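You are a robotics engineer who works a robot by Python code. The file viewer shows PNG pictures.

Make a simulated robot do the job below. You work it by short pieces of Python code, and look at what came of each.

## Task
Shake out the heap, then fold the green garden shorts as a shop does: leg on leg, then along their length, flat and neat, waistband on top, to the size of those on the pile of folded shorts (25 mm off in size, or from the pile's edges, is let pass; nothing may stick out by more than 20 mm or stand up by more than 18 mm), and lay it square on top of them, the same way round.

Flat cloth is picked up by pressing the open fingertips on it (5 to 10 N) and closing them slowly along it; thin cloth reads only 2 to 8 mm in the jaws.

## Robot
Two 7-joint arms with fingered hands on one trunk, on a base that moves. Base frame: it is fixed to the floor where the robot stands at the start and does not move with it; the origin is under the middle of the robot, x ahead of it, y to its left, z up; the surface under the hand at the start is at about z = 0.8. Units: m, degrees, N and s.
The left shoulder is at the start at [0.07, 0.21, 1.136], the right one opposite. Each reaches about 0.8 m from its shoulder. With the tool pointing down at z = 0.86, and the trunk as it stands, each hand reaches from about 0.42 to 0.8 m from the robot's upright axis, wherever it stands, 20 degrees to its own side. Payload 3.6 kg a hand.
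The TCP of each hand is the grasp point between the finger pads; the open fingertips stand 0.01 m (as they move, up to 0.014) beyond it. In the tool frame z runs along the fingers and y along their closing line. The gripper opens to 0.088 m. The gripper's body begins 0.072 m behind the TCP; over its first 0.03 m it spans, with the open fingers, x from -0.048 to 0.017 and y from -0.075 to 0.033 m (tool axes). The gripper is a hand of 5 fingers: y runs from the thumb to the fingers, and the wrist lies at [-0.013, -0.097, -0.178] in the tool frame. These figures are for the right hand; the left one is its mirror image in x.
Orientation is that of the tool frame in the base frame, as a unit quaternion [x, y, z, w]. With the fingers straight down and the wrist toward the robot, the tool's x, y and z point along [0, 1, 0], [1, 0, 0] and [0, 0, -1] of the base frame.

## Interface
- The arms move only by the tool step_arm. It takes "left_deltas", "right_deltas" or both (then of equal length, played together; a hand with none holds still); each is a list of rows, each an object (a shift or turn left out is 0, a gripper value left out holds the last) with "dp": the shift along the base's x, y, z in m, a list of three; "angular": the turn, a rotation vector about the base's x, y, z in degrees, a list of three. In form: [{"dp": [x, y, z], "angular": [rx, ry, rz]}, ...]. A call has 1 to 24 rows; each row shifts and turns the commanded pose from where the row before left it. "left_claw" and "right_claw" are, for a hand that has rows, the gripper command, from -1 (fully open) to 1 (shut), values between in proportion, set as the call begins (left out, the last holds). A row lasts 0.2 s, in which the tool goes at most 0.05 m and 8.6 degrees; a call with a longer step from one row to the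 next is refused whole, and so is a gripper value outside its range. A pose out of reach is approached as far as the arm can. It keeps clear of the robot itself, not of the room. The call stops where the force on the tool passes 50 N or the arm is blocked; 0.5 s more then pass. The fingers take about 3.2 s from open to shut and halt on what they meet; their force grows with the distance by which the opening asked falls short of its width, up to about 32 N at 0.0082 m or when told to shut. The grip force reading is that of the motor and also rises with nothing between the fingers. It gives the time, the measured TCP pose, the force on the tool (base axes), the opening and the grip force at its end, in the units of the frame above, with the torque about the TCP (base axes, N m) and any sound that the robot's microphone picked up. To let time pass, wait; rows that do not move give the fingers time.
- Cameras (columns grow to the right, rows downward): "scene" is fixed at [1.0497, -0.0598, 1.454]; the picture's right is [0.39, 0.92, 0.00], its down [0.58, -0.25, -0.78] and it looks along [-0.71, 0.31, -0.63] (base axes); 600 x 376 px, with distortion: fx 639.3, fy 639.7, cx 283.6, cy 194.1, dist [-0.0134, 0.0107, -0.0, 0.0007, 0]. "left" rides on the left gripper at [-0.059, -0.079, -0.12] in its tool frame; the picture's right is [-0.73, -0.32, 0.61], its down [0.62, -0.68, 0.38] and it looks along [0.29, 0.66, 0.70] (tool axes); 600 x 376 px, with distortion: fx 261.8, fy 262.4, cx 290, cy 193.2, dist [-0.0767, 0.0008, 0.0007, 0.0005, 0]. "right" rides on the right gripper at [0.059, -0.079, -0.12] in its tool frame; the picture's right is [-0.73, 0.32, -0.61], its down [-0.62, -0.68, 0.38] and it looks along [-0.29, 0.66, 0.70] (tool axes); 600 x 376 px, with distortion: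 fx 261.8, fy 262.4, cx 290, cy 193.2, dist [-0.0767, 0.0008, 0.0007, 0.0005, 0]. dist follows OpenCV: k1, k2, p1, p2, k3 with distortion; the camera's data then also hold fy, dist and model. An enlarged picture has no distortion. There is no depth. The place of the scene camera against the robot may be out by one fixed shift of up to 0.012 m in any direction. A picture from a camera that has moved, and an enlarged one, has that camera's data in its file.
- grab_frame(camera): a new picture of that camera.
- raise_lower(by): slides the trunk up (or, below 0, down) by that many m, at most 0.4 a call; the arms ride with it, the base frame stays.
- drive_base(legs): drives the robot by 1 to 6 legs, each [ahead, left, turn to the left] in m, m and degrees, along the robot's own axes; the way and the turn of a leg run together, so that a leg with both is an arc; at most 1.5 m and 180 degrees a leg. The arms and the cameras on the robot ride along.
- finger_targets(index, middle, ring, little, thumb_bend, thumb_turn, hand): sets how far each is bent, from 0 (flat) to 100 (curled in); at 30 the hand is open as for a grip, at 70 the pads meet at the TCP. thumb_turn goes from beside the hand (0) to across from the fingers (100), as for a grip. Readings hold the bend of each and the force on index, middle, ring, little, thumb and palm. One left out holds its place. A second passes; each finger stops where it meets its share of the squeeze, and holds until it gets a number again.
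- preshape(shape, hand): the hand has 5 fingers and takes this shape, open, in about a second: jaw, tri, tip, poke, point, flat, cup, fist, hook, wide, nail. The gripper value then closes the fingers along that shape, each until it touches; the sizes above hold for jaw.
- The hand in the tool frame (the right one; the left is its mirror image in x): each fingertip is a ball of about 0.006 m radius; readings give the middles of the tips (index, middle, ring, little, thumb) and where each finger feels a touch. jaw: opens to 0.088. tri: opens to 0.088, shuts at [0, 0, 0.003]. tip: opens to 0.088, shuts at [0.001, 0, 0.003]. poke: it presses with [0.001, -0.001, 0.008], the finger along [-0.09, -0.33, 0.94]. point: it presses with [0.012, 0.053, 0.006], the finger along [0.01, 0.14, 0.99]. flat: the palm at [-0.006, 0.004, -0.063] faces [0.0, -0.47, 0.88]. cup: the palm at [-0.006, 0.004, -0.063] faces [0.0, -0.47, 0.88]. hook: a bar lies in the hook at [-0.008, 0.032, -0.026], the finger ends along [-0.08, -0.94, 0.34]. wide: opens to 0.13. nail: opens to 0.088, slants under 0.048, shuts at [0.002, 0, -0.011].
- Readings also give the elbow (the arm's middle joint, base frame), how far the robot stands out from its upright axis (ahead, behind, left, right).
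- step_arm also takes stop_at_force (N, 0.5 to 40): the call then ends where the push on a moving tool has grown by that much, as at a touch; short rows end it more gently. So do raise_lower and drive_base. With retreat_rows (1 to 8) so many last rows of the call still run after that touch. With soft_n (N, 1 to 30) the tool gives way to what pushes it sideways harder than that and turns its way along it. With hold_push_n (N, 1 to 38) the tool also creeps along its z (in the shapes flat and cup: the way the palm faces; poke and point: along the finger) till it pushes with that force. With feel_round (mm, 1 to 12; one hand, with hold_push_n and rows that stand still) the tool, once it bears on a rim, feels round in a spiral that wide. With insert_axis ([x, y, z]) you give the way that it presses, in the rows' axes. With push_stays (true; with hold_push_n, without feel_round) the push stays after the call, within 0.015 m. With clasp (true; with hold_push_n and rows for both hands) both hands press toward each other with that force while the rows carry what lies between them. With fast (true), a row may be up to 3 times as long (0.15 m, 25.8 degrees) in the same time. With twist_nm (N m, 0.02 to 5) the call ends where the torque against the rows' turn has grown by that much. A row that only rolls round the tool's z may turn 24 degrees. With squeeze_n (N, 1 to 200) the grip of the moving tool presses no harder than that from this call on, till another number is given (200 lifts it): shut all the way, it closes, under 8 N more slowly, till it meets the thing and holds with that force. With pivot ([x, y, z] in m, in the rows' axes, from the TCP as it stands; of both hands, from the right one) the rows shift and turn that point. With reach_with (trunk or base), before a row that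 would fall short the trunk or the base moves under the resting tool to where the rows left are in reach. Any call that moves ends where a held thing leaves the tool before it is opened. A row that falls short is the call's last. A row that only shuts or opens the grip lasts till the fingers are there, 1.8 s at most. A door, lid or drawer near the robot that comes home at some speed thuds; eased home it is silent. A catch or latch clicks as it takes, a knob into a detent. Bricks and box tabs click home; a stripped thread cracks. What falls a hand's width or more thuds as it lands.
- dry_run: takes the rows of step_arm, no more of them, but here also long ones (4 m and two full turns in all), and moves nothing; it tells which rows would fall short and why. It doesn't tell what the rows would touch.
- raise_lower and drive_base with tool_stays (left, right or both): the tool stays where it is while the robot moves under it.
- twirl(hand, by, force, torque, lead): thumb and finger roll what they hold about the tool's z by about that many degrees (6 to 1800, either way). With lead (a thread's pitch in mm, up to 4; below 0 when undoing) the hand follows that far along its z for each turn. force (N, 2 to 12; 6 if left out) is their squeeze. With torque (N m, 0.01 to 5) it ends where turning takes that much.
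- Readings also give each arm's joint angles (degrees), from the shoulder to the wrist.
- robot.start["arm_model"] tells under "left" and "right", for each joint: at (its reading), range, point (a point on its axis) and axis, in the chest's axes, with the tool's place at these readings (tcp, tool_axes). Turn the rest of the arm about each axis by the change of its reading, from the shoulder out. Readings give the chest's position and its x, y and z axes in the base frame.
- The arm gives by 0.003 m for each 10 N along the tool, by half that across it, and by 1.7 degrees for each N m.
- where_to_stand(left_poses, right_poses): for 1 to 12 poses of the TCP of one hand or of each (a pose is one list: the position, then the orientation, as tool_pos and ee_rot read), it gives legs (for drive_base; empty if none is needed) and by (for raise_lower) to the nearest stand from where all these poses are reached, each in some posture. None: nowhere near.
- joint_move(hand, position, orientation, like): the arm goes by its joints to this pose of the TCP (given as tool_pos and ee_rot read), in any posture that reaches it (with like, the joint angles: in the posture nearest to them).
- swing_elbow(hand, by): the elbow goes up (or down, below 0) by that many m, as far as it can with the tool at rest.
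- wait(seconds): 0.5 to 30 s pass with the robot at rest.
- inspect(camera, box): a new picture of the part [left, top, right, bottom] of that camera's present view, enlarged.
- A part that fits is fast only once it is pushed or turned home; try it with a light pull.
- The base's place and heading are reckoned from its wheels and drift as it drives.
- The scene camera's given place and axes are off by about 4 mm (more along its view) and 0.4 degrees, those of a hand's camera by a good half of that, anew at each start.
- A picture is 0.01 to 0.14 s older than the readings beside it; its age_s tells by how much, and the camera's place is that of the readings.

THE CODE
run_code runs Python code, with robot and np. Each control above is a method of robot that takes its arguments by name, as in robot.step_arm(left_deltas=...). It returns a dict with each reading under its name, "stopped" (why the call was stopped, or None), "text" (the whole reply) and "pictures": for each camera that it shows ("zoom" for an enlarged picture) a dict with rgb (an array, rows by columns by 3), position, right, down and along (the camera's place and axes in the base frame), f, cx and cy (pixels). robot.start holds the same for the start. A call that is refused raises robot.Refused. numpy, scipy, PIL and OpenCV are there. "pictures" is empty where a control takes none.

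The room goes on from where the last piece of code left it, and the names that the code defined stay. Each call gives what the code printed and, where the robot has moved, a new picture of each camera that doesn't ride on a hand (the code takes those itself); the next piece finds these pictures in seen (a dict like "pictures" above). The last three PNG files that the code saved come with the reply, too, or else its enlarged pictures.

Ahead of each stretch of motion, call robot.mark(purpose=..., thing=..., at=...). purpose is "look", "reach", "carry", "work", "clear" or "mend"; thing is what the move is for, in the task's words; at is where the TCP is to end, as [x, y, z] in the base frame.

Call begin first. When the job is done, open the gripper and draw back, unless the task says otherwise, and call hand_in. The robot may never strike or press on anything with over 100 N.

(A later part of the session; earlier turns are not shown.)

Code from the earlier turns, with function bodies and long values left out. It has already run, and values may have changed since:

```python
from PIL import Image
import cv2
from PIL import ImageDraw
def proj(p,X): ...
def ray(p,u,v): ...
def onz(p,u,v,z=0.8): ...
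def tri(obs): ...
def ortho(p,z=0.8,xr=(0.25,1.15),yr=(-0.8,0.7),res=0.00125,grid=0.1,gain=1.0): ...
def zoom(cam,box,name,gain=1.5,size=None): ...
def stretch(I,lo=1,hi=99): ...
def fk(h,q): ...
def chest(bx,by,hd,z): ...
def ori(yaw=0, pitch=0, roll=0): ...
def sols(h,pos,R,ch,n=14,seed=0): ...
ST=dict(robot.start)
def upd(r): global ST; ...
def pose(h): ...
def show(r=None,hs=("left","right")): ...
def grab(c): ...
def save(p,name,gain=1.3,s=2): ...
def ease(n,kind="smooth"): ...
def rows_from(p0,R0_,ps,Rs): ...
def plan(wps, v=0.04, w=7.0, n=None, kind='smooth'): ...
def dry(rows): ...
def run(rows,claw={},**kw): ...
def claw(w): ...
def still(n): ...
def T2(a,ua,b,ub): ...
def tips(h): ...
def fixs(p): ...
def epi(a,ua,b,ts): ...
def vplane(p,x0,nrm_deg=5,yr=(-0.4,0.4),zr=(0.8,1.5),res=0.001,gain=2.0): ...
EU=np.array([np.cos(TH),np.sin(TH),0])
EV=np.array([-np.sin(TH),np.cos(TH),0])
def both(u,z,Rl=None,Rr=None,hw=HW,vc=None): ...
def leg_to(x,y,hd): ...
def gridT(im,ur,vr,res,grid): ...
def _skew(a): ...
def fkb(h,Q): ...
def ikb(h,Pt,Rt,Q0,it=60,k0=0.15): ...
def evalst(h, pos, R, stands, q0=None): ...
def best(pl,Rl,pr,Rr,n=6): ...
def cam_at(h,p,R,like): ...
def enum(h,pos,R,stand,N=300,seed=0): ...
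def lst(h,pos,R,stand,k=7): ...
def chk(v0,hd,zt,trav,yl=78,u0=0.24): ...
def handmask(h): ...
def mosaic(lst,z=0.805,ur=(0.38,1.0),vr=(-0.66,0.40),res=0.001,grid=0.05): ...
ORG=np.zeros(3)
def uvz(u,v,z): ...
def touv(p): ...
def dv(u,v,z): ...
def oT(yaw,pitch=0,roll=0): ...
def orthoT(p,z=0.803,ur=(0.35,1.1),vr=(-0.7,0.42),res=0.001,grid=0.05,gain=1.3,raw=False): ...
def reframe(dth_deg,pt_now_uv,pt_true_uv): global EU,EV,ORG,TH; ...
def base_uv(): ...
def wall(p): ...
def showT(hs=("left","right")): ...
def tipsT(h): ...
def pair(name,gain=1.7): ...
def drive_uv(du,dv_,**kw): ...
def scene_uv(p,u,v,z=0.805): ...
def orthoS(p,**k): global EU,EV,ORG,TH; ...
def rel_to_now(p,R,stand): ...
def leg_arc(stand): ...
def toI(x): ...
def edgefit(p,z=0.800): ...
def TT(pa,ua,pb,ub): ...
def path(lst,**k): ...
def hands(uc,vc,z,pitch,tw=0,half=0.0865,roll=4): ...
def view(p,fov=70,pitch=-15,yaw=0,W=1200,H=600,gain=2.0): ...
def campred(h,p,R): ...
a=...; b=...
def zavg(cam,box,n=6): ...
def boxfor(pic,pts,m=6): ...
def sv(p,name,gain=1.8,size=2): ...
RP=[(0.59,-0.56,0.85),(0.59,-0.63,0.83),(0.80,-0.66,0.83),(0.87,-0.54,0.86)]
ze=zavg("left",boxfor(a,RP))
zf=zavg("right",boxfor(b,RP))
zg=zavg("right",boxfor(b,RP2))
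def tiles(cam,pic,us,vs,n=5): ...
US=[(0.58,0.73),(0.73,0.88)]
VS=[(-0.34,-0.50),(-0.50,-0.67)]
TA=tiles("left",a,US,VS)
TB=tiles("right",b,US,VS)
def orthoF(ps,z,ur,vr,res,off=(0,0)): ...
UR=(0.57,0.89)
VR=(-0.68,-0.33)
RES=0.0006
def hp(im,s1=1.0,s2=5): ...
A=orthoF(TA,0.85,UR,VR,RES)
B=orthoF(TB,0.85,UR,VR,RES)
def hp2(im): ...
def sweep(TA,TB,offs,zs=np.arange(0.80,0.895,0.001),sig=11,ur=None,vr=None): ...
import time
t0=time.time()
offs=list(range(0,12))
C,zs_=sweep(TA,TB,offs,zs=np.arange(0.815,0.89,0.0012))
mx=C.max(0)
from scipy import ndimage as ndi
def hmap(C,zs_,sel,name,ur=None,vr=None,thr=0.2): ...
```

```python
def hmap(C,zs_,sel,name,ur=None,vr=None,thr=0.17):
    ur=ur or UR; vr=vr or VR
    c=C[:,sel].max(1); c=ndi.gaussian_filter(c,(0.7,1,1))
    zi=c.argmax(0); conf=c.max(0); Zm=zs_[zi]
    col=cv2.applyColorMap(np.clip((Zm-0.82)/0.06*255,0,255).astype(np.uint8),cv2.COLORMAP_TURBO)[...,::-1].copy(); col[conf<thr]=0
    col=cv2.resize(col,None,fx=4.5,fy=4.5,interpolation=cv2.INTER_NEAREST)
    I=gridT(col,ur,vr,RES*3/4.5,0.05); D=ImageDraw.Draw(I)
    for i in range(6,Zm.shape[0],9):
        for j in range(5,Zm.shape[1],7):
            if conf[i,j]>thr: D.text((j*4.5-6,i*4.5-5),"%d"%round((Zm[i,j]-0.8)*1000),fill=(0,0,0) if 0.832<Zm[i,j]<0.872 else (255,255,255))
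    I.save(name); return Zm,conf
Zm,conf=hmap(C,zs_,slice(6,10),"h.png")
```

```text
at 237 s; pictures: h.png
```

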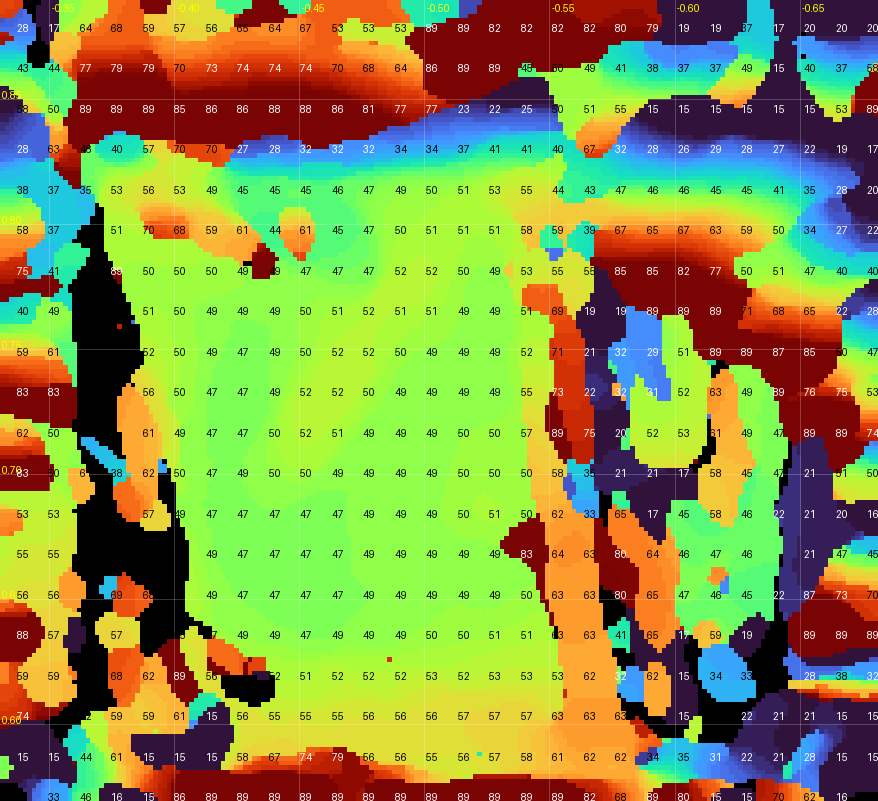

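```python
for nm,ua,pb,ub in [("cuff near-left",(1045,568),zg,(385,497)),("cuff near-right",(1083,447),zg,(528,524)),("waist R",(76,340),zf,(845,73)),("hem top leg",(325,253),zf,(880,248)),
   ("hem low leg",(414,249),zf,(852,295)),("beige leg corner",(484,243),zf,(882,375)),("beige NR",(1163,471),zf,(478,702)),("blue NR",(1200,530),zf,(440,738)),("seam top",(122,394),zf,(768,85)),("2nd leg bump",(1027,405),zg,(645,505))]:
    print(nm,TT(ze,ua,pb,ub))
print(touv(ze["position"]),touv(zf["position"]))
# strip's left silhouette from both cameras -> ridge estimate
for z in (0.86,0.87):
    print(z,"R-cam left edge",[touv(onz(zf,x/2,y/2,z))[:2].round(3).tolist() for x,y in ((358,560),(365,520),(400,475),(450,430),(490,375),(570,290),(640,230),(720,150))])
    print(z,"L-cam left edge",[touv(onz(ze,x/2,y/2,z))[:2].round(3).tolist() for x,y in ((1045,568),(990,552),(900,537),(800,517),(700,495),(600,473),(520,460))])
    print(z,"L-cam right edge",[touv(onz(ze,x/2,y/2,z))[:2].round(3).tolist() for x,y in ((1083,447),(940,441),(850,422),(700,393),(560,385),(450,375),(300,362),(170,368))])
    print(z,"R-cam right edge",[touv(onz(zf,x/2,y/2,z))[:2].round(3).tolist() for x,y in ((465,590),(490,540),(540,480),(600,410),(645,325),(720,235),(775,160))])
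```

```text
cuff near-left (array([ 0.5881, -0.5783,  0.851 ]), [array([-9.7, -4. ]), array([-8.9,  7.5])])
cuff near-right (array([ 0.5968, -0.6005,  0.8632]), [array([-9.5, -3.6]), array([-8. ,  7.4])])
waist R (array([ 0.8603, -0.5542,  0.8507]), [array([-0.6, -0.6]), array([-0.5,  0.5])])
hem top leg (array([ 0.7994, -0.622 ,  0.8477]), [array([-1.1, -0.9]), array([-0.8,  0.8])])
hem low leg (array([ 0.7672, -0.6262,  0.853 ]), [array([-0.8, -0.6]), array([-0.5,  0.5])])
beige leg corner (array([ 0.7695, -0.6608,  0.8225]), [array([-1.3, -0.9]), array([-0.9,  0.9])])
beige NR (array([ 0.588 , -0.625 ,  0.8305]), [array([-8.2, -2.8]), array([-4.4,  4.5])])
blue NR (array([ 0.5779, -0.6246,  0.8144]), [array([-9.9, -3.5]), array([-5.4,  5.4])])
seam top (array([ 0.819 , -0.5379,  0.8526]), [array([-0.7, -0.6]), array([-0.5,  0.5])])
2nd leg bump (array([ 0.6121, -0.6137,  0.8567]), [array([-11.2,  -4.6]), array([-9.5,  9. ])])
[ 0.5443 -0.3649  1.1562] [ 0.5381 -0.6079  1.1567]
0.86 R-cam left edge [[0.593, -0.576], [0.6, -0.569], [0.613, -0.566], [0.63, -0.566], [0.649, -0.561], [0.686, -0.556], [0.72, -0.554], [0.77, -0.549]]
0.86 L-cam left edge [[0.584, -0.571], [0.592, -0.571], [0.606, -0.569], [0.623, -0.566], [0.643, -0.564], [0.665, -0.561], [0.683, -0.558]]
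0.86 L-cam right edge [[0.594, -0.602], [0.614, -0.595], [0.63, -0.595], [0.661, -0.593], [0.691, -0.584], [0.718, -0.578], [0.763, -0.567], [0.803, -0.55]]
0.86 R-cam right edge [[0.603, -0.601], [0.616, -0.596], [0.636, -0.594], [0.663, -0.591], [0.694, -0.58], [0.741, -0.574], [0.786, -0.566]]
0.87 R-cam left edge [[0.591, -0.577], [0.598, -0.571], [0.611, -0.568], [0.627, -0.567], [0.645, -0.562], [0.681, -0.557], [0.714, -0.556], [0.762, -0.551]]
0.87 L-cam left edge [[0.582, -0.564], [0.591, -0.564], [0.604, -0.562], [0.621, -0.559], [0.639, -0.557], [0.661, -0.555], [0.679, -0.551]]
0.87 L-cam right edge [[0.592, -0.594], [0.612, -0.588], [0.627, -0.587], [0.657, -0.585], [0.686, -0.577], [0.712, -0.571], [0.755, -0.561], [0.794, -0.544]]
0.87 R-cam right edge [[0.601, -0.601], [0.613, -0.596], [0.633, -0.594], [0.659, -0.591], [0.689, -0.581], [0.734, -0.575], [0.777, -0.567]]
at 237 s; pictures: none, as the robot has not moved
```

```python
robot.mark(purpose="reach",thing="green garden shorts, to smooth the fold flat",at=[float(x) for x in uvz(0.62,-0.378,0.795)])
r=upd(robot.preshape(shape="flat",hand="left")); print(r["stopped"])
p,R=pose("left"); tl_=(tips("left")-p)@R; print(tl_.round(3))
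nrm=np.array([0,-0.47,0.88]); fw=np.array([0,0.88,0.47]); print("below palm plane",(tl_@nrm+0.006+0.0573).round(4),"ahead",(tl_@fw).round(3))
RLf=oT(-6,28,0); RRs=oT(6,26,2)
W={"left":[(uvz(0.62,-0.378,0.845),RLf)],"right":[(uvz(0.605,-0.524,0.885),RRs)]}
rows=plan(W); dry(rows)
W2={"left":W["left"]+[(uvz(0.62,-0.378,0.79),RLf),(uvz(0.62,-0.378,0.79),RLf)],"right":W["right"]+[(uvz(0.608,-0.524,0.851),RRs),(uvz(0.606,-0.64,0.849),RRs)]}
dry(plan(W2))
```

```text
None
[[-0.009  0.077 -0.016]
 [ 0.008  0.088 -0.014]
 [ 0.027  0.077 -0.015]
 [ 0.045  0.06  -0.027]
 [-0.04   0.044 -0.038]]
below palm plane [0.0132 0.0102 0.0136 0.0111 0.0088] ahead [0.06  0.071 0.06  0.04  0.021]
dry: 7 rows: every row is in reach
dry: 11 rows: every row is in reach
at 238 s; pictures: scene
```

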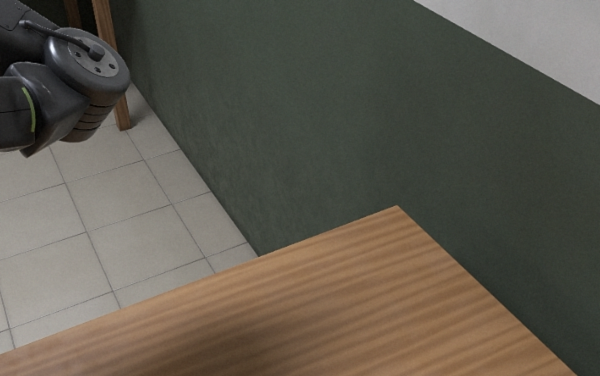

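```python
RLf=oT(-6,32,0)
W={"left":[(uvz(0.618,-0.378,0.838),RLf)],"right":[(uvz(0.603,-0.524,0.885),RRs)]}
rows=plan(W,v=0.035)
if dry(rows):
    run(rows,{"right":claw(0.025)}); showT(); print(tipsT("left").round(3)); print(tipsT("right").round(3))
    a,b=pair("p.png",2.0)
    zd=zavg("right",[0,0,330,376],3); sv(zd,"zd.png",2.0)
    zc=zavg("left",[200,60,600,376],3); sv(zc,"zc.png",2.0)
```

```text
dry: 8 rows: every row is in reach
  >> ["left joints allow a turn about the tool's z of: [120.0, -50.0]", "right joints allow a turn about the tool's z of: [60.0, -120.0]"]
t 240.5 stopped None base (array([ 0.218 , -0.4904]), np.float64(0.7)) chest z 1.2999
  left [ 0.618  -0.3777  0.8373] ypr [-5.8 32.  -0.2] F [-0.9, -2.2, 1.1] w 0.0806 g 0.1
     q [-14.0, 27.1, -40.4, 107.3, -59.5, -37.3, 80.9] elbow [ 0.236 -0.159  1.021]
  right [ 0.6023 -0.523   0.8852] ypr [ 6.3 26.1  2.2] F [1.0, -0.6, -1.0] w 0.0259 g 0.0
     q [10.9, 31.9, -72.3, 117.3, -41.6, -69.3, 81.5] elbow [ 0.355 -0.839  1.031]
[[ 0.673 -0.394  0.898]
 [ 0.685 -0.375  0.898]
 [ 0.68  -0.356  0.898]
 [ 0.66  -0.336  0.897]
 [ 0.635 -0.411  0.896]]
[[ 0.62  -0.516  0.891]
 [ 0.622 -0.531  0.891]
 [ 0.622 -0.544  0.893]
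 [ 0.622 -0.558  0.902]
 [ 0.586 -0.525  0.875]]
at 240 s; pictures: scene, p.png, zd.png, zc.png
```

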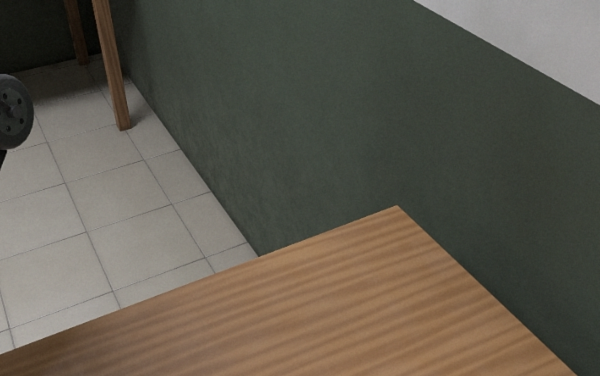

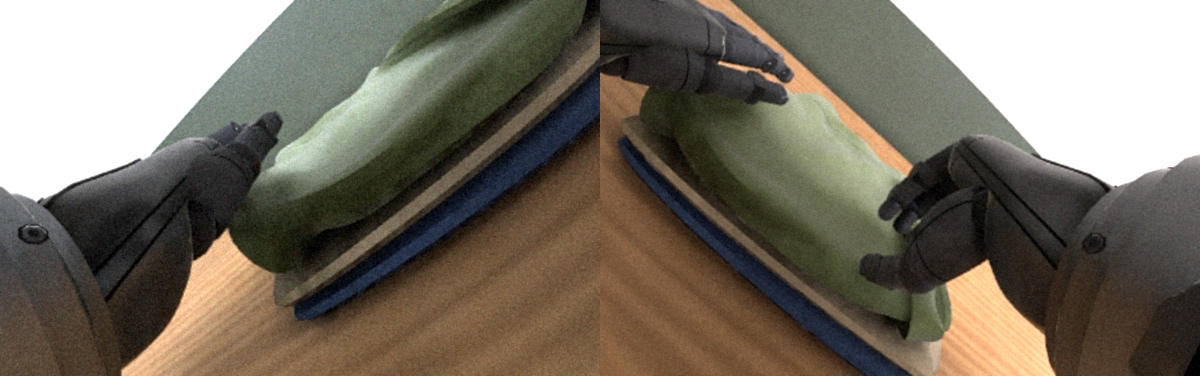

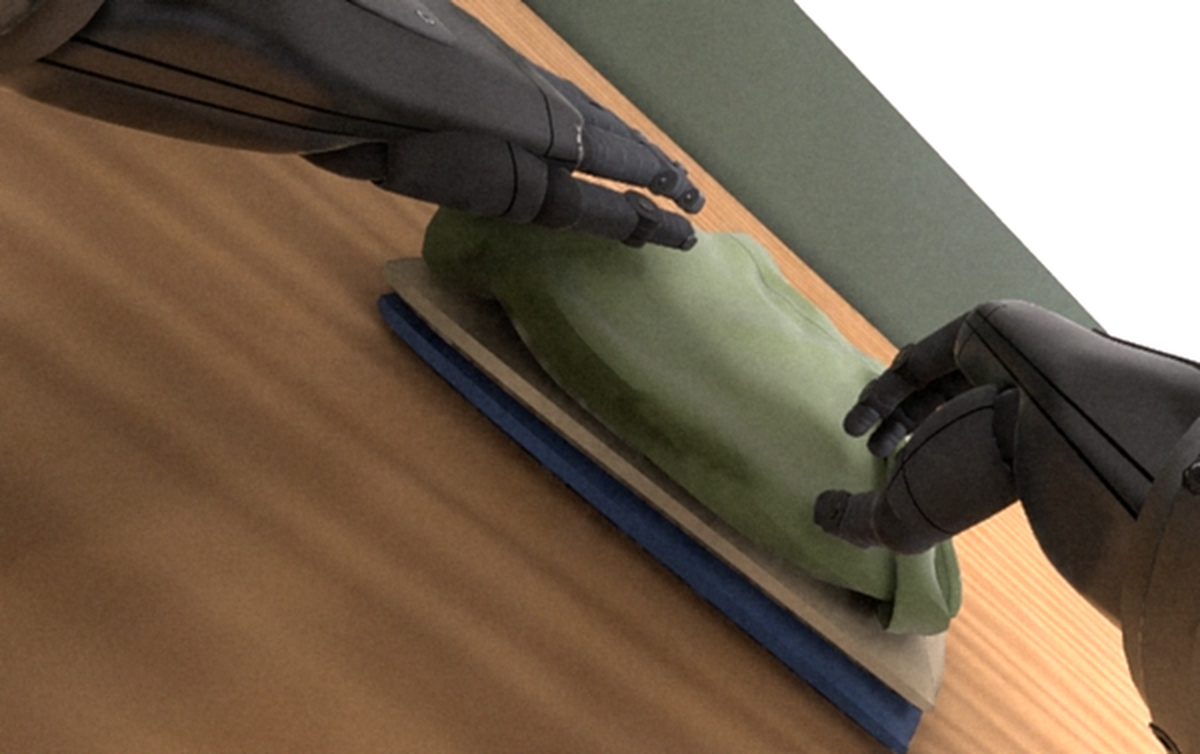

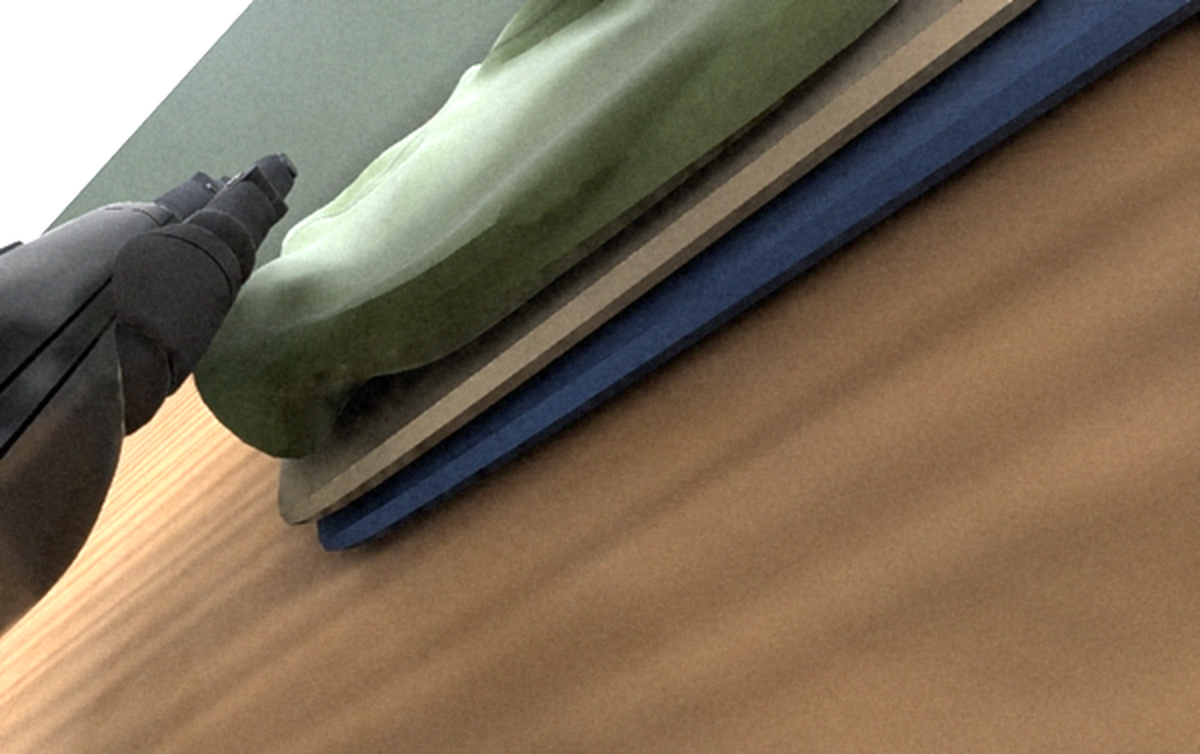

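```python
def onv(p,x,y,v):
    c=np.array(p["position"]); d=onz(p,x,y,c[2]-0.1)-c
    if np.dot(d,p["along"])<0: d=-d
    t=(v-touv(c)[1])/np.dot(d,EV); return touv(c+t*d)
def onu(p,x,y,u):
    c=np.array(p["position"]); d=onz(p,x,y,c[2]-0.1)-c
    t=(u-touv(c)[0])/np.dot(d,EU); return touv(c+t*d)
for x,y in ((150,130),(300,155),(345,176),(385,187),(440,205),(520,222),(630,247),(690,250)): print((x,y),onv(zd,x/2,y/2,-0.405).round(3))
print("cam",touv(zc["position"]),touv(zd["position"]))
for x,y in ((283,258),(250,275),(200,350),(196,385),(225,432),(270,457),(320,452)): print("L",(x,y),onu(zc,x/2,y/2,0.63).round(3))
for x,y in ((423,250),(440,212),(445,285)): print("R",(x,y),onu(zd,x/2,y/2,0.62).round(3))
Image.fromarray(np.vstack([view(zc,90,-12,0,H=450,gain=2.2),view(zd,90,-25,20,H=550,gain=2.2)])).save("m.png")
```

```text
(150, 130) [ 0.52  -0.405  0.906]
(300, 155) [ 0.533 -0.405  0.905]
(345, 176) [ 0.539 -0.405  0.902]
(385, 187) [ 0.546 -0.405  0.901]
(440, 205) [ 0.556 -0.405  0.897]
(520, 222) [ 0.577 -0.405  0.893]
(630, 247) [ 0.631 -0.405  0.882]
(690, 250) [ 0.683 -0.405  0.878]
cam [ 0.482  -0.4224  0.898 ] [ 0.4712 -0.4823  0.9604]
L (283, 258) [ 0.63  -0.397  0.877]
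L (250, 275) [ 0.63  -0.386  0.88 ]
L (200, 350) [ 0.63  -0.357  0.874]
L (196, 385) [ 0.63  -0.346  0.866]
L (225, 432) [ 0.63  -0.34   0.847]
L (270, 457) [ 0.63  -0.344  0.829]
L (320, 452) [ 0.63  -0.358  0.818]
R (423, 250) [ 0.62  -0.347  0.829]
R (440, 212) [ 0.62  -0.348  0.847]
R (445, 285) [ 0.62  -0.359  0.822]
at 240 s; pictures: m.png
```

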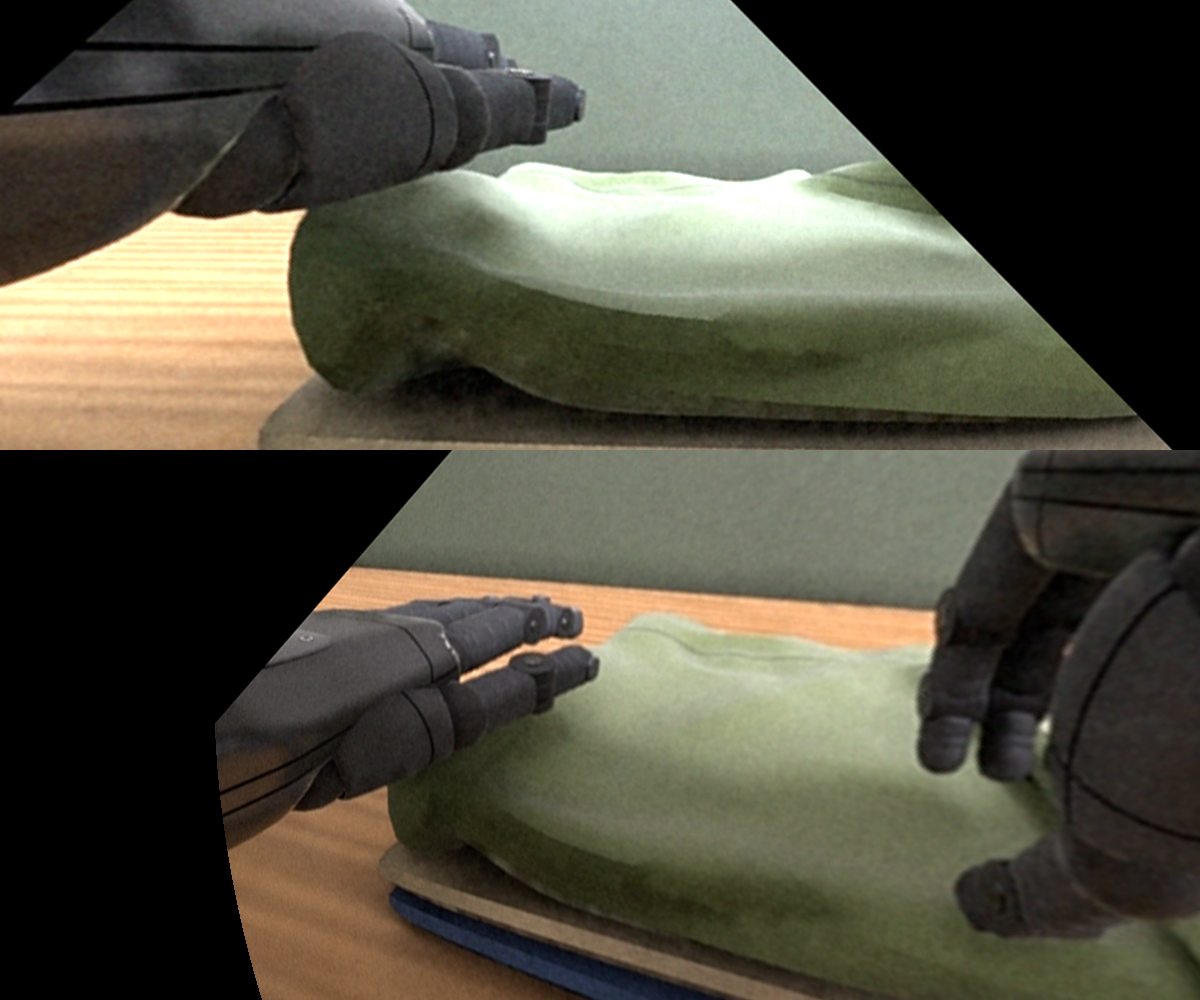

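```python
robot.mark(purpose="work",thing="green garden shorts, press the left near corner flat and hold it",at=[float(x) for x in uvz(0.618,-0.370,0.788)])
RLf=oT(-6,30,0)
run(plan({"left":[(uvz(0.618,-0.376,0.822),RLf),(uvz(0.618,-0.368,0.800),RLf)]},n=5),stop_at_force=12); showT(["left"])
run({"left":still(6)},hold_push_n=15,push_stays=True); showT(["left"]); print(tipsT("left").round(3),ST["left_finger forces"])
a,b=pair("p.png",2.0)
zd=zavg("right",[0,0,330,376],2); zc=zavg("left",[200,60,600,376],2)
Image.fromarray(np.vstack([view(zc,90,0,0,H=450,gain=2.4),view(zd,90,-30,15,H=600,gain=2.2)])).save("m.png")
```

```text
>> ["left joints allow a turn about the tool's z of: [120.0, -70.0]"]
t 242.7 stopped None base (array([ 0.218 , -0.4904]), np.float64(0.7)) chest z 1.2999
  left [ 0.6174 -0.3685  0.8008] ypr [-5.8 29.7  0. ] F [-0.2, -2.9, 2.1] w 0.0806 g 0.1
     q [-13.5, 25.6, -39.4, 100.2, -62.2, -33.6, 85.1] elbow [ 0.238 -0.165  1.018]
  >> ["left joints allow a turn about the tool's z of: [120.0, -70.0]"]
t 244.5 stopped None base (array([ 0.218 , -0.4904]), np.float64(0.7)) chest z 1.2999
  left [ 0.6177 -0.3686  0.7914] ypr [-5.6 29.9 -0.1] F [-1.1, -1.7, 9.9] w 0.0806 g 0.0
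     q [-13.4, 24.5, -38.9, 97.5, -65.3, -32.1, 88.1] elbow [ 0.239 -0.171  1.016]
[[ 0.676 -0.384  0.85 ]
 [ 0.688 -0.366  0.851]
 [ 0.682 -0.347  0.85 ]
 [ 0.662 -0.327  0.85 ]
 [ 0.637 -0.404  0.85 ]] [0.1, 0.0, 0.1, 0.1, 0.0, 0.1]
at 245 s; pictures: scene, p.png, m.png
```

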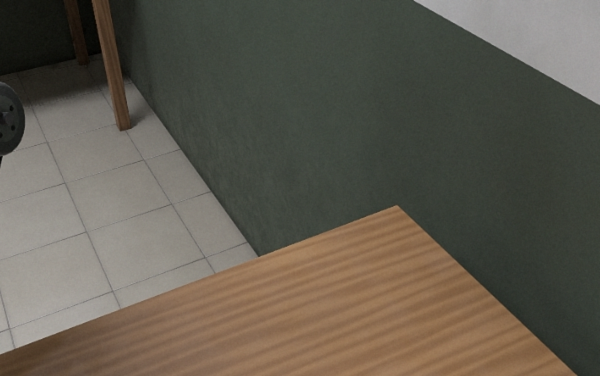

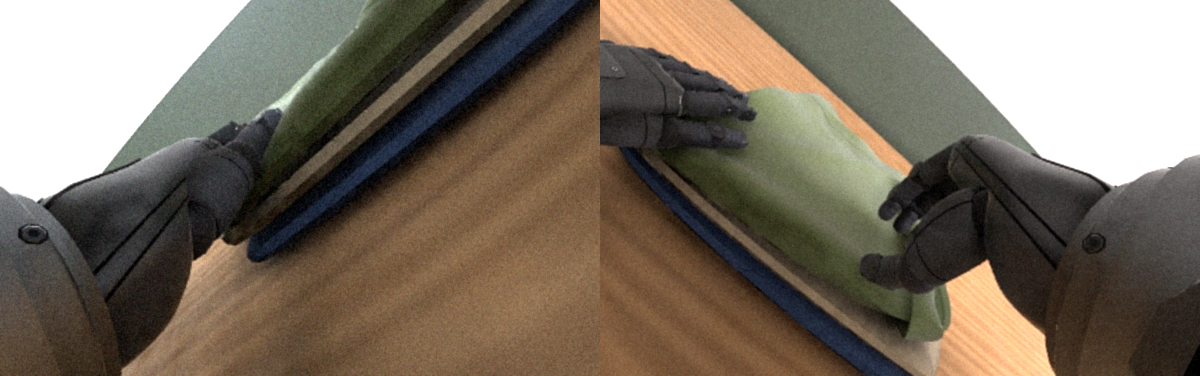

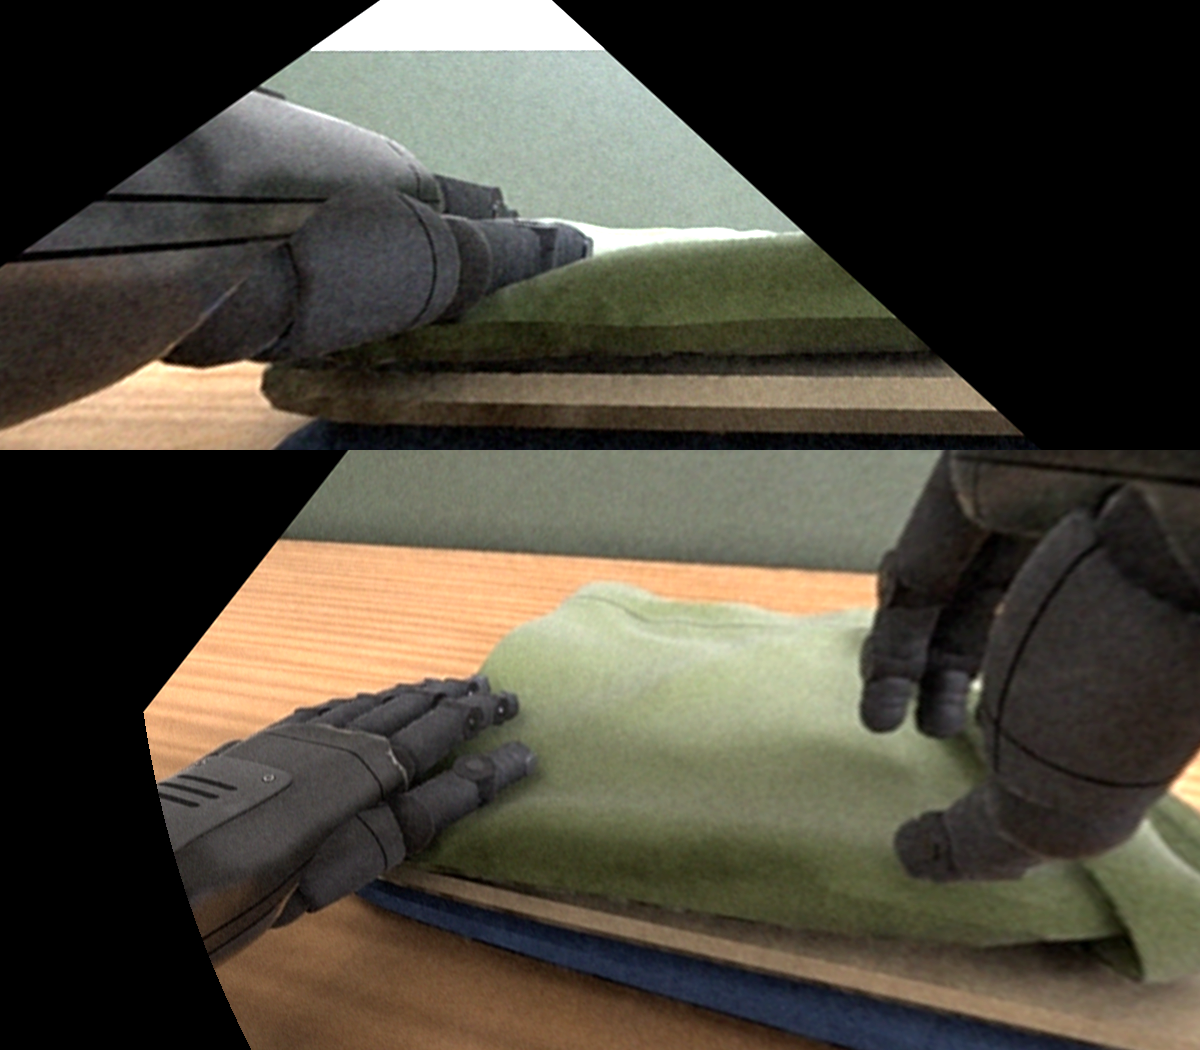

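```python
robot.mark(purpose="work",thing="green garden shorts, stroke the turned-over side seam out",at=[float(x) for x in uvz(0.607,-0.648,0.849)])
W={"right":[(uvz(0.609,-0.522,0.858),RRs),(uvz(0.610,-0.535,0.851),RRs),(uvz(0.609,-0.59,0.8505),RRs),(uvz(0.608,-0.645,0.849),RRs),(uvz(0.612,-0.672,0.875),RRs),(uvz(0.615,-0.675,0.93),oT(8,20,2))]}
rows=plan(W,v=0.013)
if dry(rows):
    run(rows); showT()
    a,b=pair("p.png",2.0)
    zd=zavg("right",[0,60,330,376],3); sv(zd,"zd.png",2.0)
    toI(orthoT(zd,0.85,(0.55,0.92),(-0.72,-0.30),res=0.0005,gain=1.9)).save("m.png")
```

```text
dry: 21 rows: every row is in reach
  >> ["right joints allow a turn about the tool's z of: [30.0, -60.0]"]
t 249.4 stopped None base (array([ 0.218 , -0.4904]), np.float64(0.7)) chest z 1.3002
  left [ 0.6181 -0.3693  0.7904] ypr [-5.6 30.2 -0.5] F [-0.6, -1.8, 14.4] w 0.0 g 0.1
     q [-13.3, 24.3, -38.7, 96.9, -66.3, -31.5, 89.2] elbow [ 0.239 -0.172  1.016]
  right [ 0.6149 -0.6762  0.9301] ypr [ 7.8 20.   2. ] F [0.7, -0.2, -0.7] w 0.0237 g 0.1
     q [14.0, 64.6, -64.7, 132.4, -21.4, -56.3, 86.0] elbow [ 0.346 -0.966  1.152]
at 250 s; pictures: scene, p.png, zd.png, m.png
```

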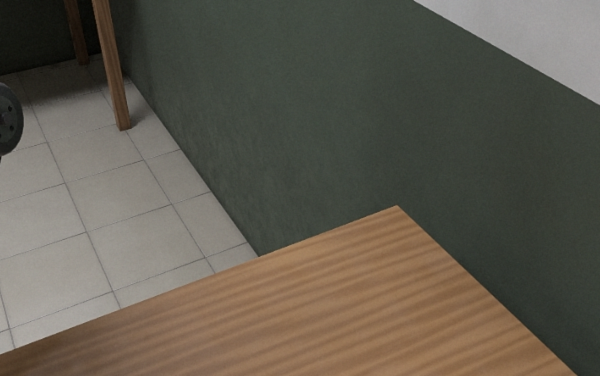

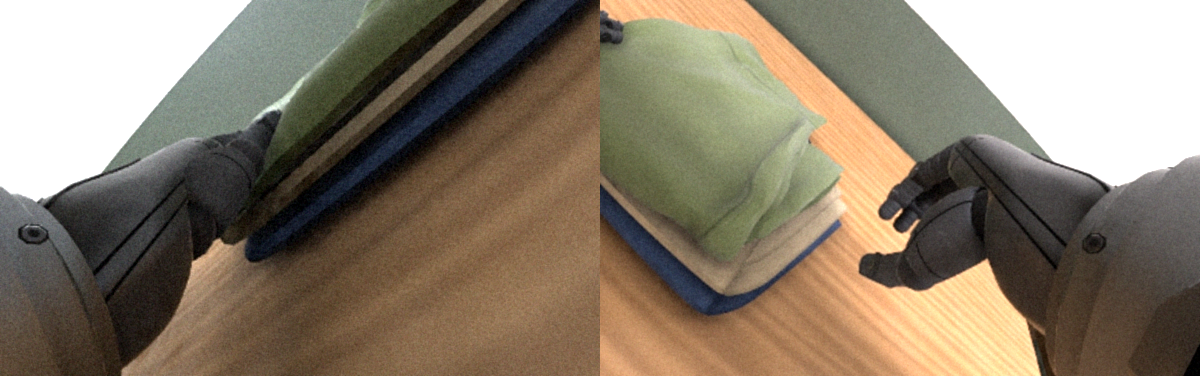

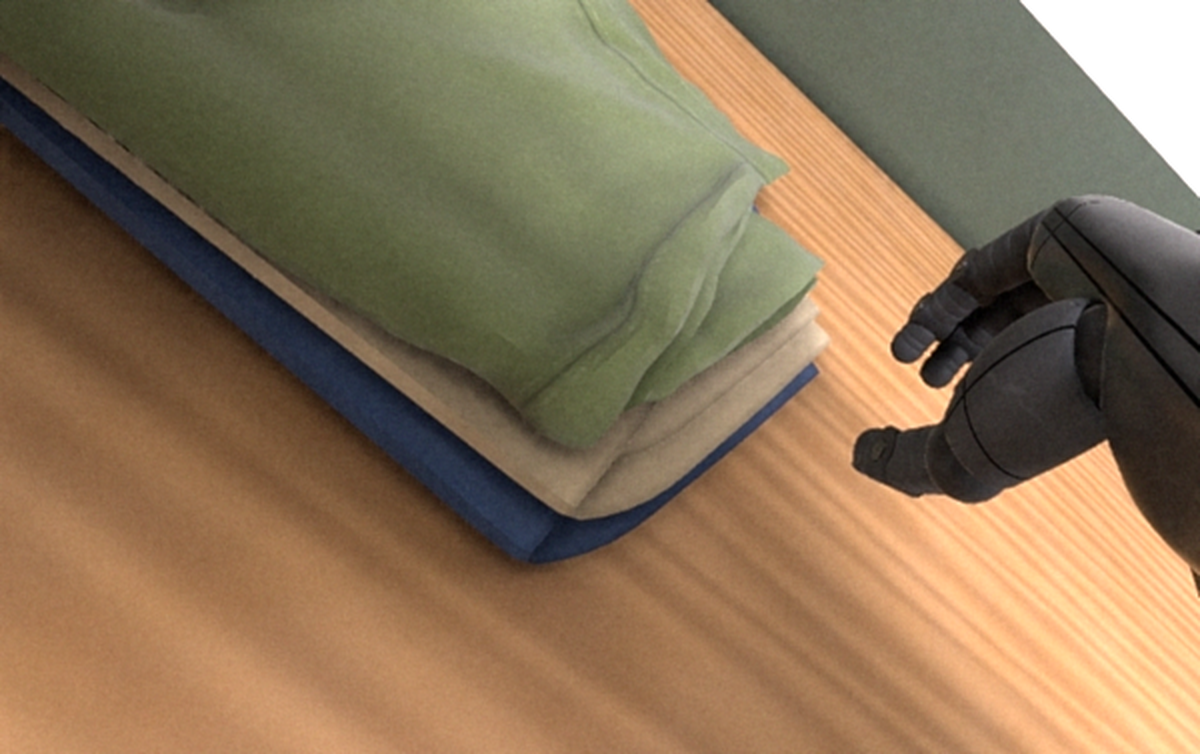

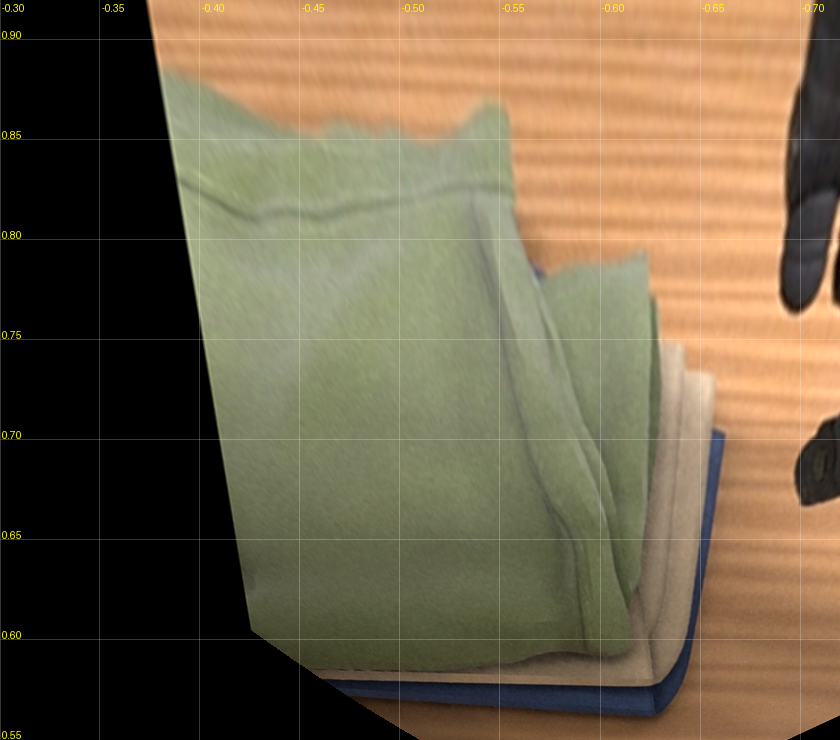

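```python
zf=zavg("right",boxfor(b,RP),5); sv(zf,"zf.png",1.9)
Image.fromarray(view(zf,40,-30,3,W=1000,H=900,gain=1.9)).save("m.png"); print(touv(zf["position"]))
```

```text
[ 0.4915 -0.6376  1.0179]
at 250 s; pictures: zf.png, m.png
```

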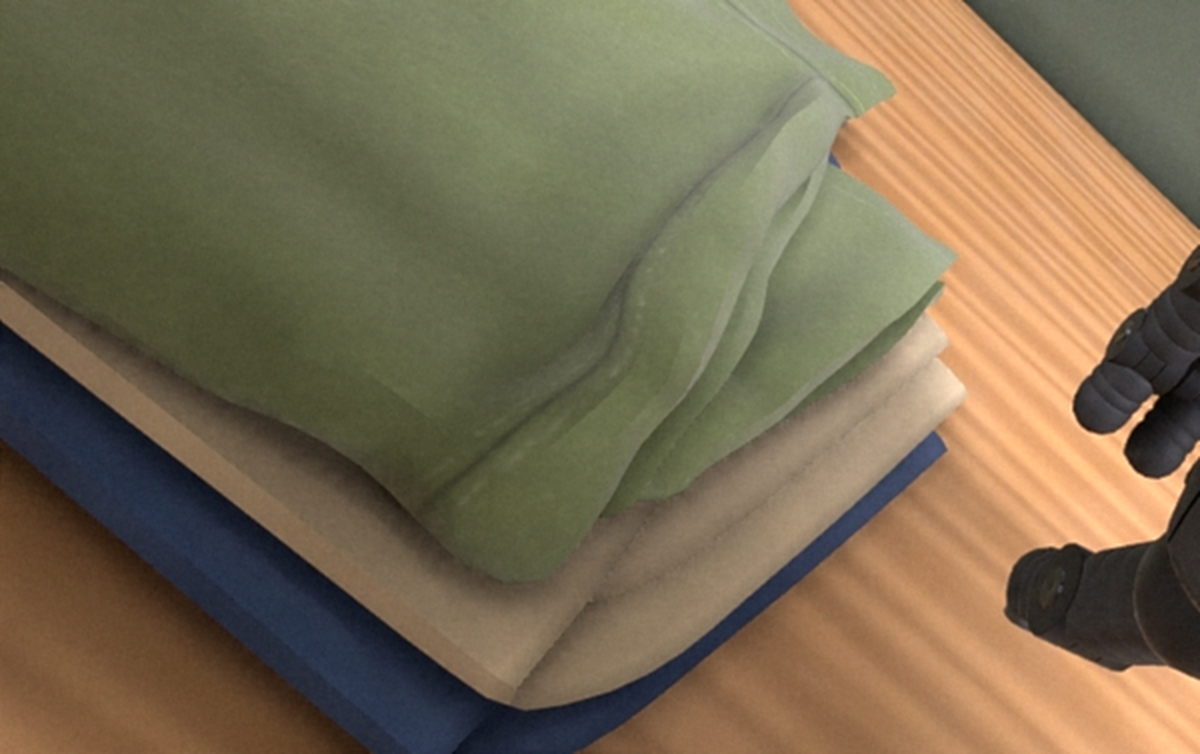

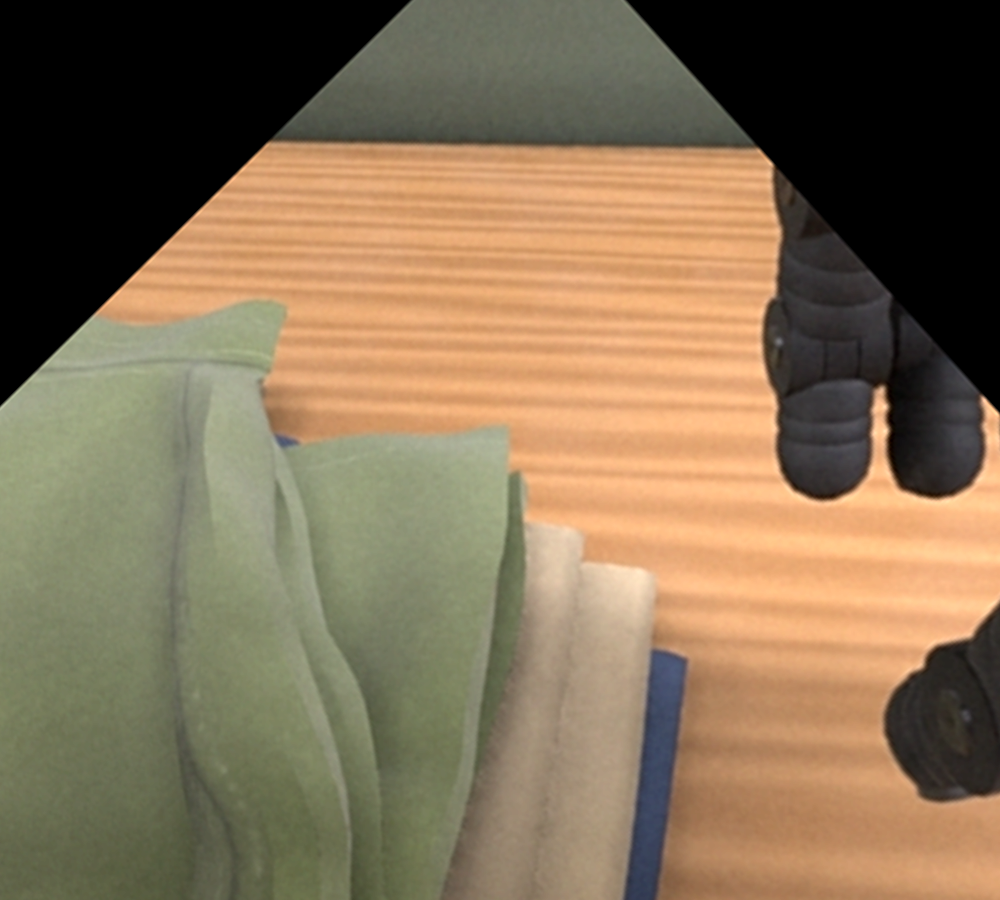

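```python
robot.mark(purpose="work",thing="green garden shorts, pat the left edge flat",at=[float(x) for x in uvz(0.70,-0.36,0.79)])
run(plan({"left":[(uvz(0.618,-0.370,0.845),oT(-6,30,0))]},n=4)); showT(["left"])
a,b=pair("p.png",2.0)
zc=zavg("left",[200,60,600,376],2); zd=zavg("right",[0,0,200,200],2)
Image.fromarray(np.vstack([view(zc,90,-12,0,H=450,gain=2.2),view(zd,60,-30,45,H=600,gain=2.0)])).save("m.png"); print(touv(zc["position"]))
```

```text
>> ["left joints allow a turn about the tool's z of: [110.0, -70.0]"]
t 251.1 stopped None base (array([ 0.218 , -0.4904]), np.float64(0.7)) chest z 1.3001
  left [ 0.6181 -0.3693  0.8396] ypr [-6.5 29.8  0.4] F [-0.7, -2.1, 0.5] w 0.0806 g 0.1
     q [-13.9, 28.8, -39.5, 109.3, -52.8, -37.7, 75.5] elbow [ 0.237 -0.15   1.025]
[ 0.484  -0.4137  0.9049]
at 251 s; pictures: scene, p.png, m.png
```

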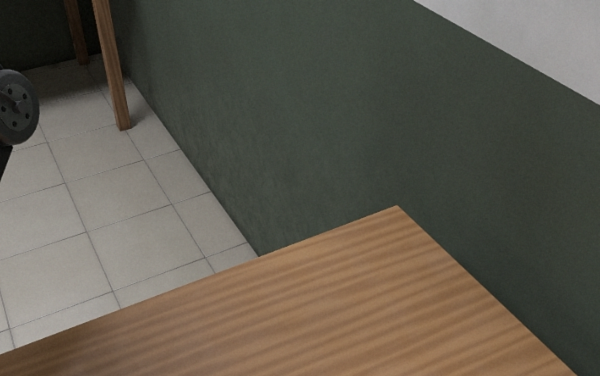

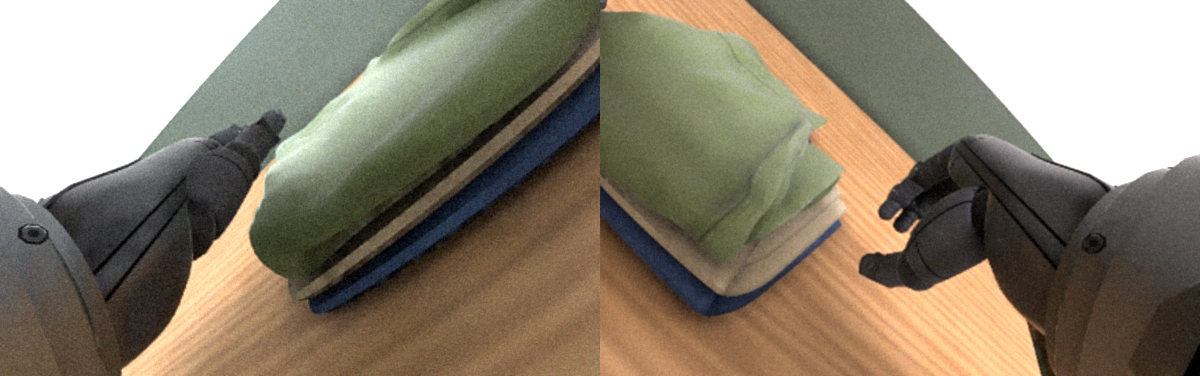

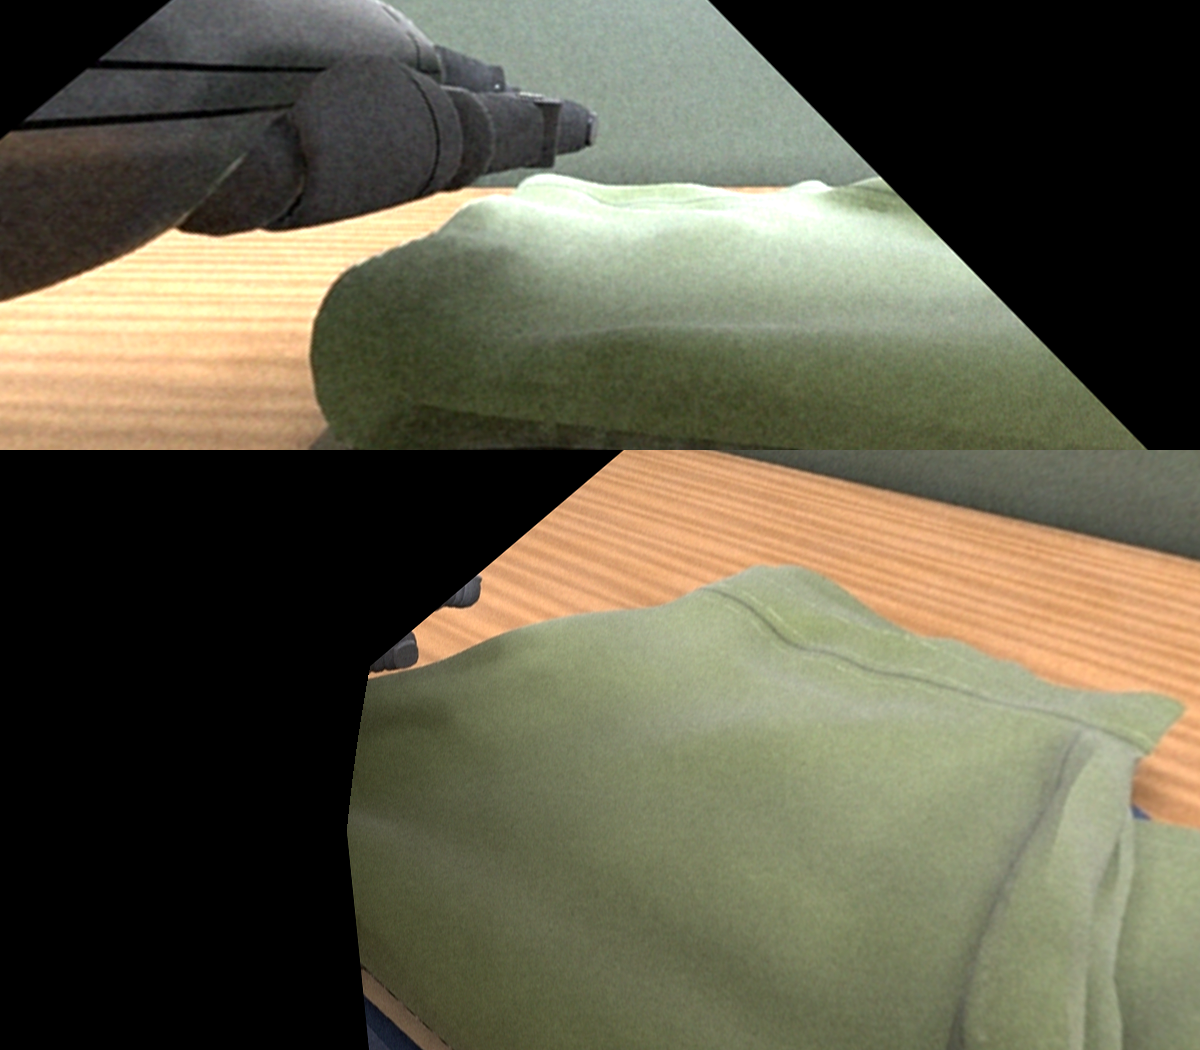

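```python
RL2=oT(-35,29,0); RR2=oT(4,0,3)
W={"left":[(uvz(0.67,-0.368,0.845),oT(-26,29,0)),(uvz(0.697,-0.371,0.828),RL2),(uvz(0.697,-0.364,0.799),RL2)],
   "right":[(uvz(0.68,-0.57,0.93),oT(6,8,2)),(uvz(0.712,-0.515,0.905),RR2),(uvz(0.716,-0.505,0.872),RR2)]}
rows=plan(W,v=0.025,w=6)
if dry(rows):
    run(rows,{"right":claw(0.05)}); showT()
    run({"left":still(7)},hold_push_n=22,push_stays=True); showT(["left"]); print(tipsT("left").round(3)); print(tipsT("right").round(3))
    a,b=pair("p.png",2.0)
```

```text
dry: 11 rows: every row is in reach
  >> ["left joints allow a turn about the tool's z of: [270.0, -90.0]", "right joints allow a turn about the tool's z of: [10.0, -140.0]"]
t 254.4 stopped None base (array([ 0.218 , -0.4904]), np.float64(0.7)) chest z 1.2997
  left [ 0.6974 -0.3633  0.7991] ypr [-34.7  28.8   0.1] F [-0.7, -1.8, 2.8] w 0.0806 g 0.1
     q [10.0, 36.2, -49.3, 85.1, -29.4, -2.0, 63.8] elbow [ 0.345 -0.116  1.047]
  right [ 0.7155 -0.5049  0.8721] ypr [ 4.2 -0.4  2.6] F [0.1, -0.5, 0.3] w 0.0515 g 0.1
     q [35.6, 21.8, -67.4, 95.7, 9.2, -71.4, 65.6] elbow [ 0.474 -0.787  1.067]
  >> ["left joints allow a turn about the tool's z of: [270.0, -80.0]"]
t 256.5 stopped None base (array([ 0.218 , -0.4904]), np.float64(0.7)) chest z 1.2998
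  left [ 0.6964 -0.3649  0.7893] ypr [-34.8  29.2  -0.3] F [-2.8, -2.6, 20.5] w 0.0806 g 0.1
     q [9.0, 33.9, -47.2, 81.7, -30.3, 1.1, 62.7] elbow [ 0.343 -0.127  1.04 ]
[[ 0.741 -0.407  0.847]
 [ 0.76  -0.398  0.848]
 [ 0.763 -0.378  0.848]
 [ 0.756 -0.351  0.847]
 [ 0.698 -0.402  0.848]]
[[ 0.745 -0.498  0.87 ]
 [ 0.747 -0.512  0.869]
 [ 0.747 -0.525  0.871]
 [ 0.75  -0.538  0.88 ]
 [ 0.684 -0.506  0.87 ]]
at 257 s; pictures: scene, p.png
```

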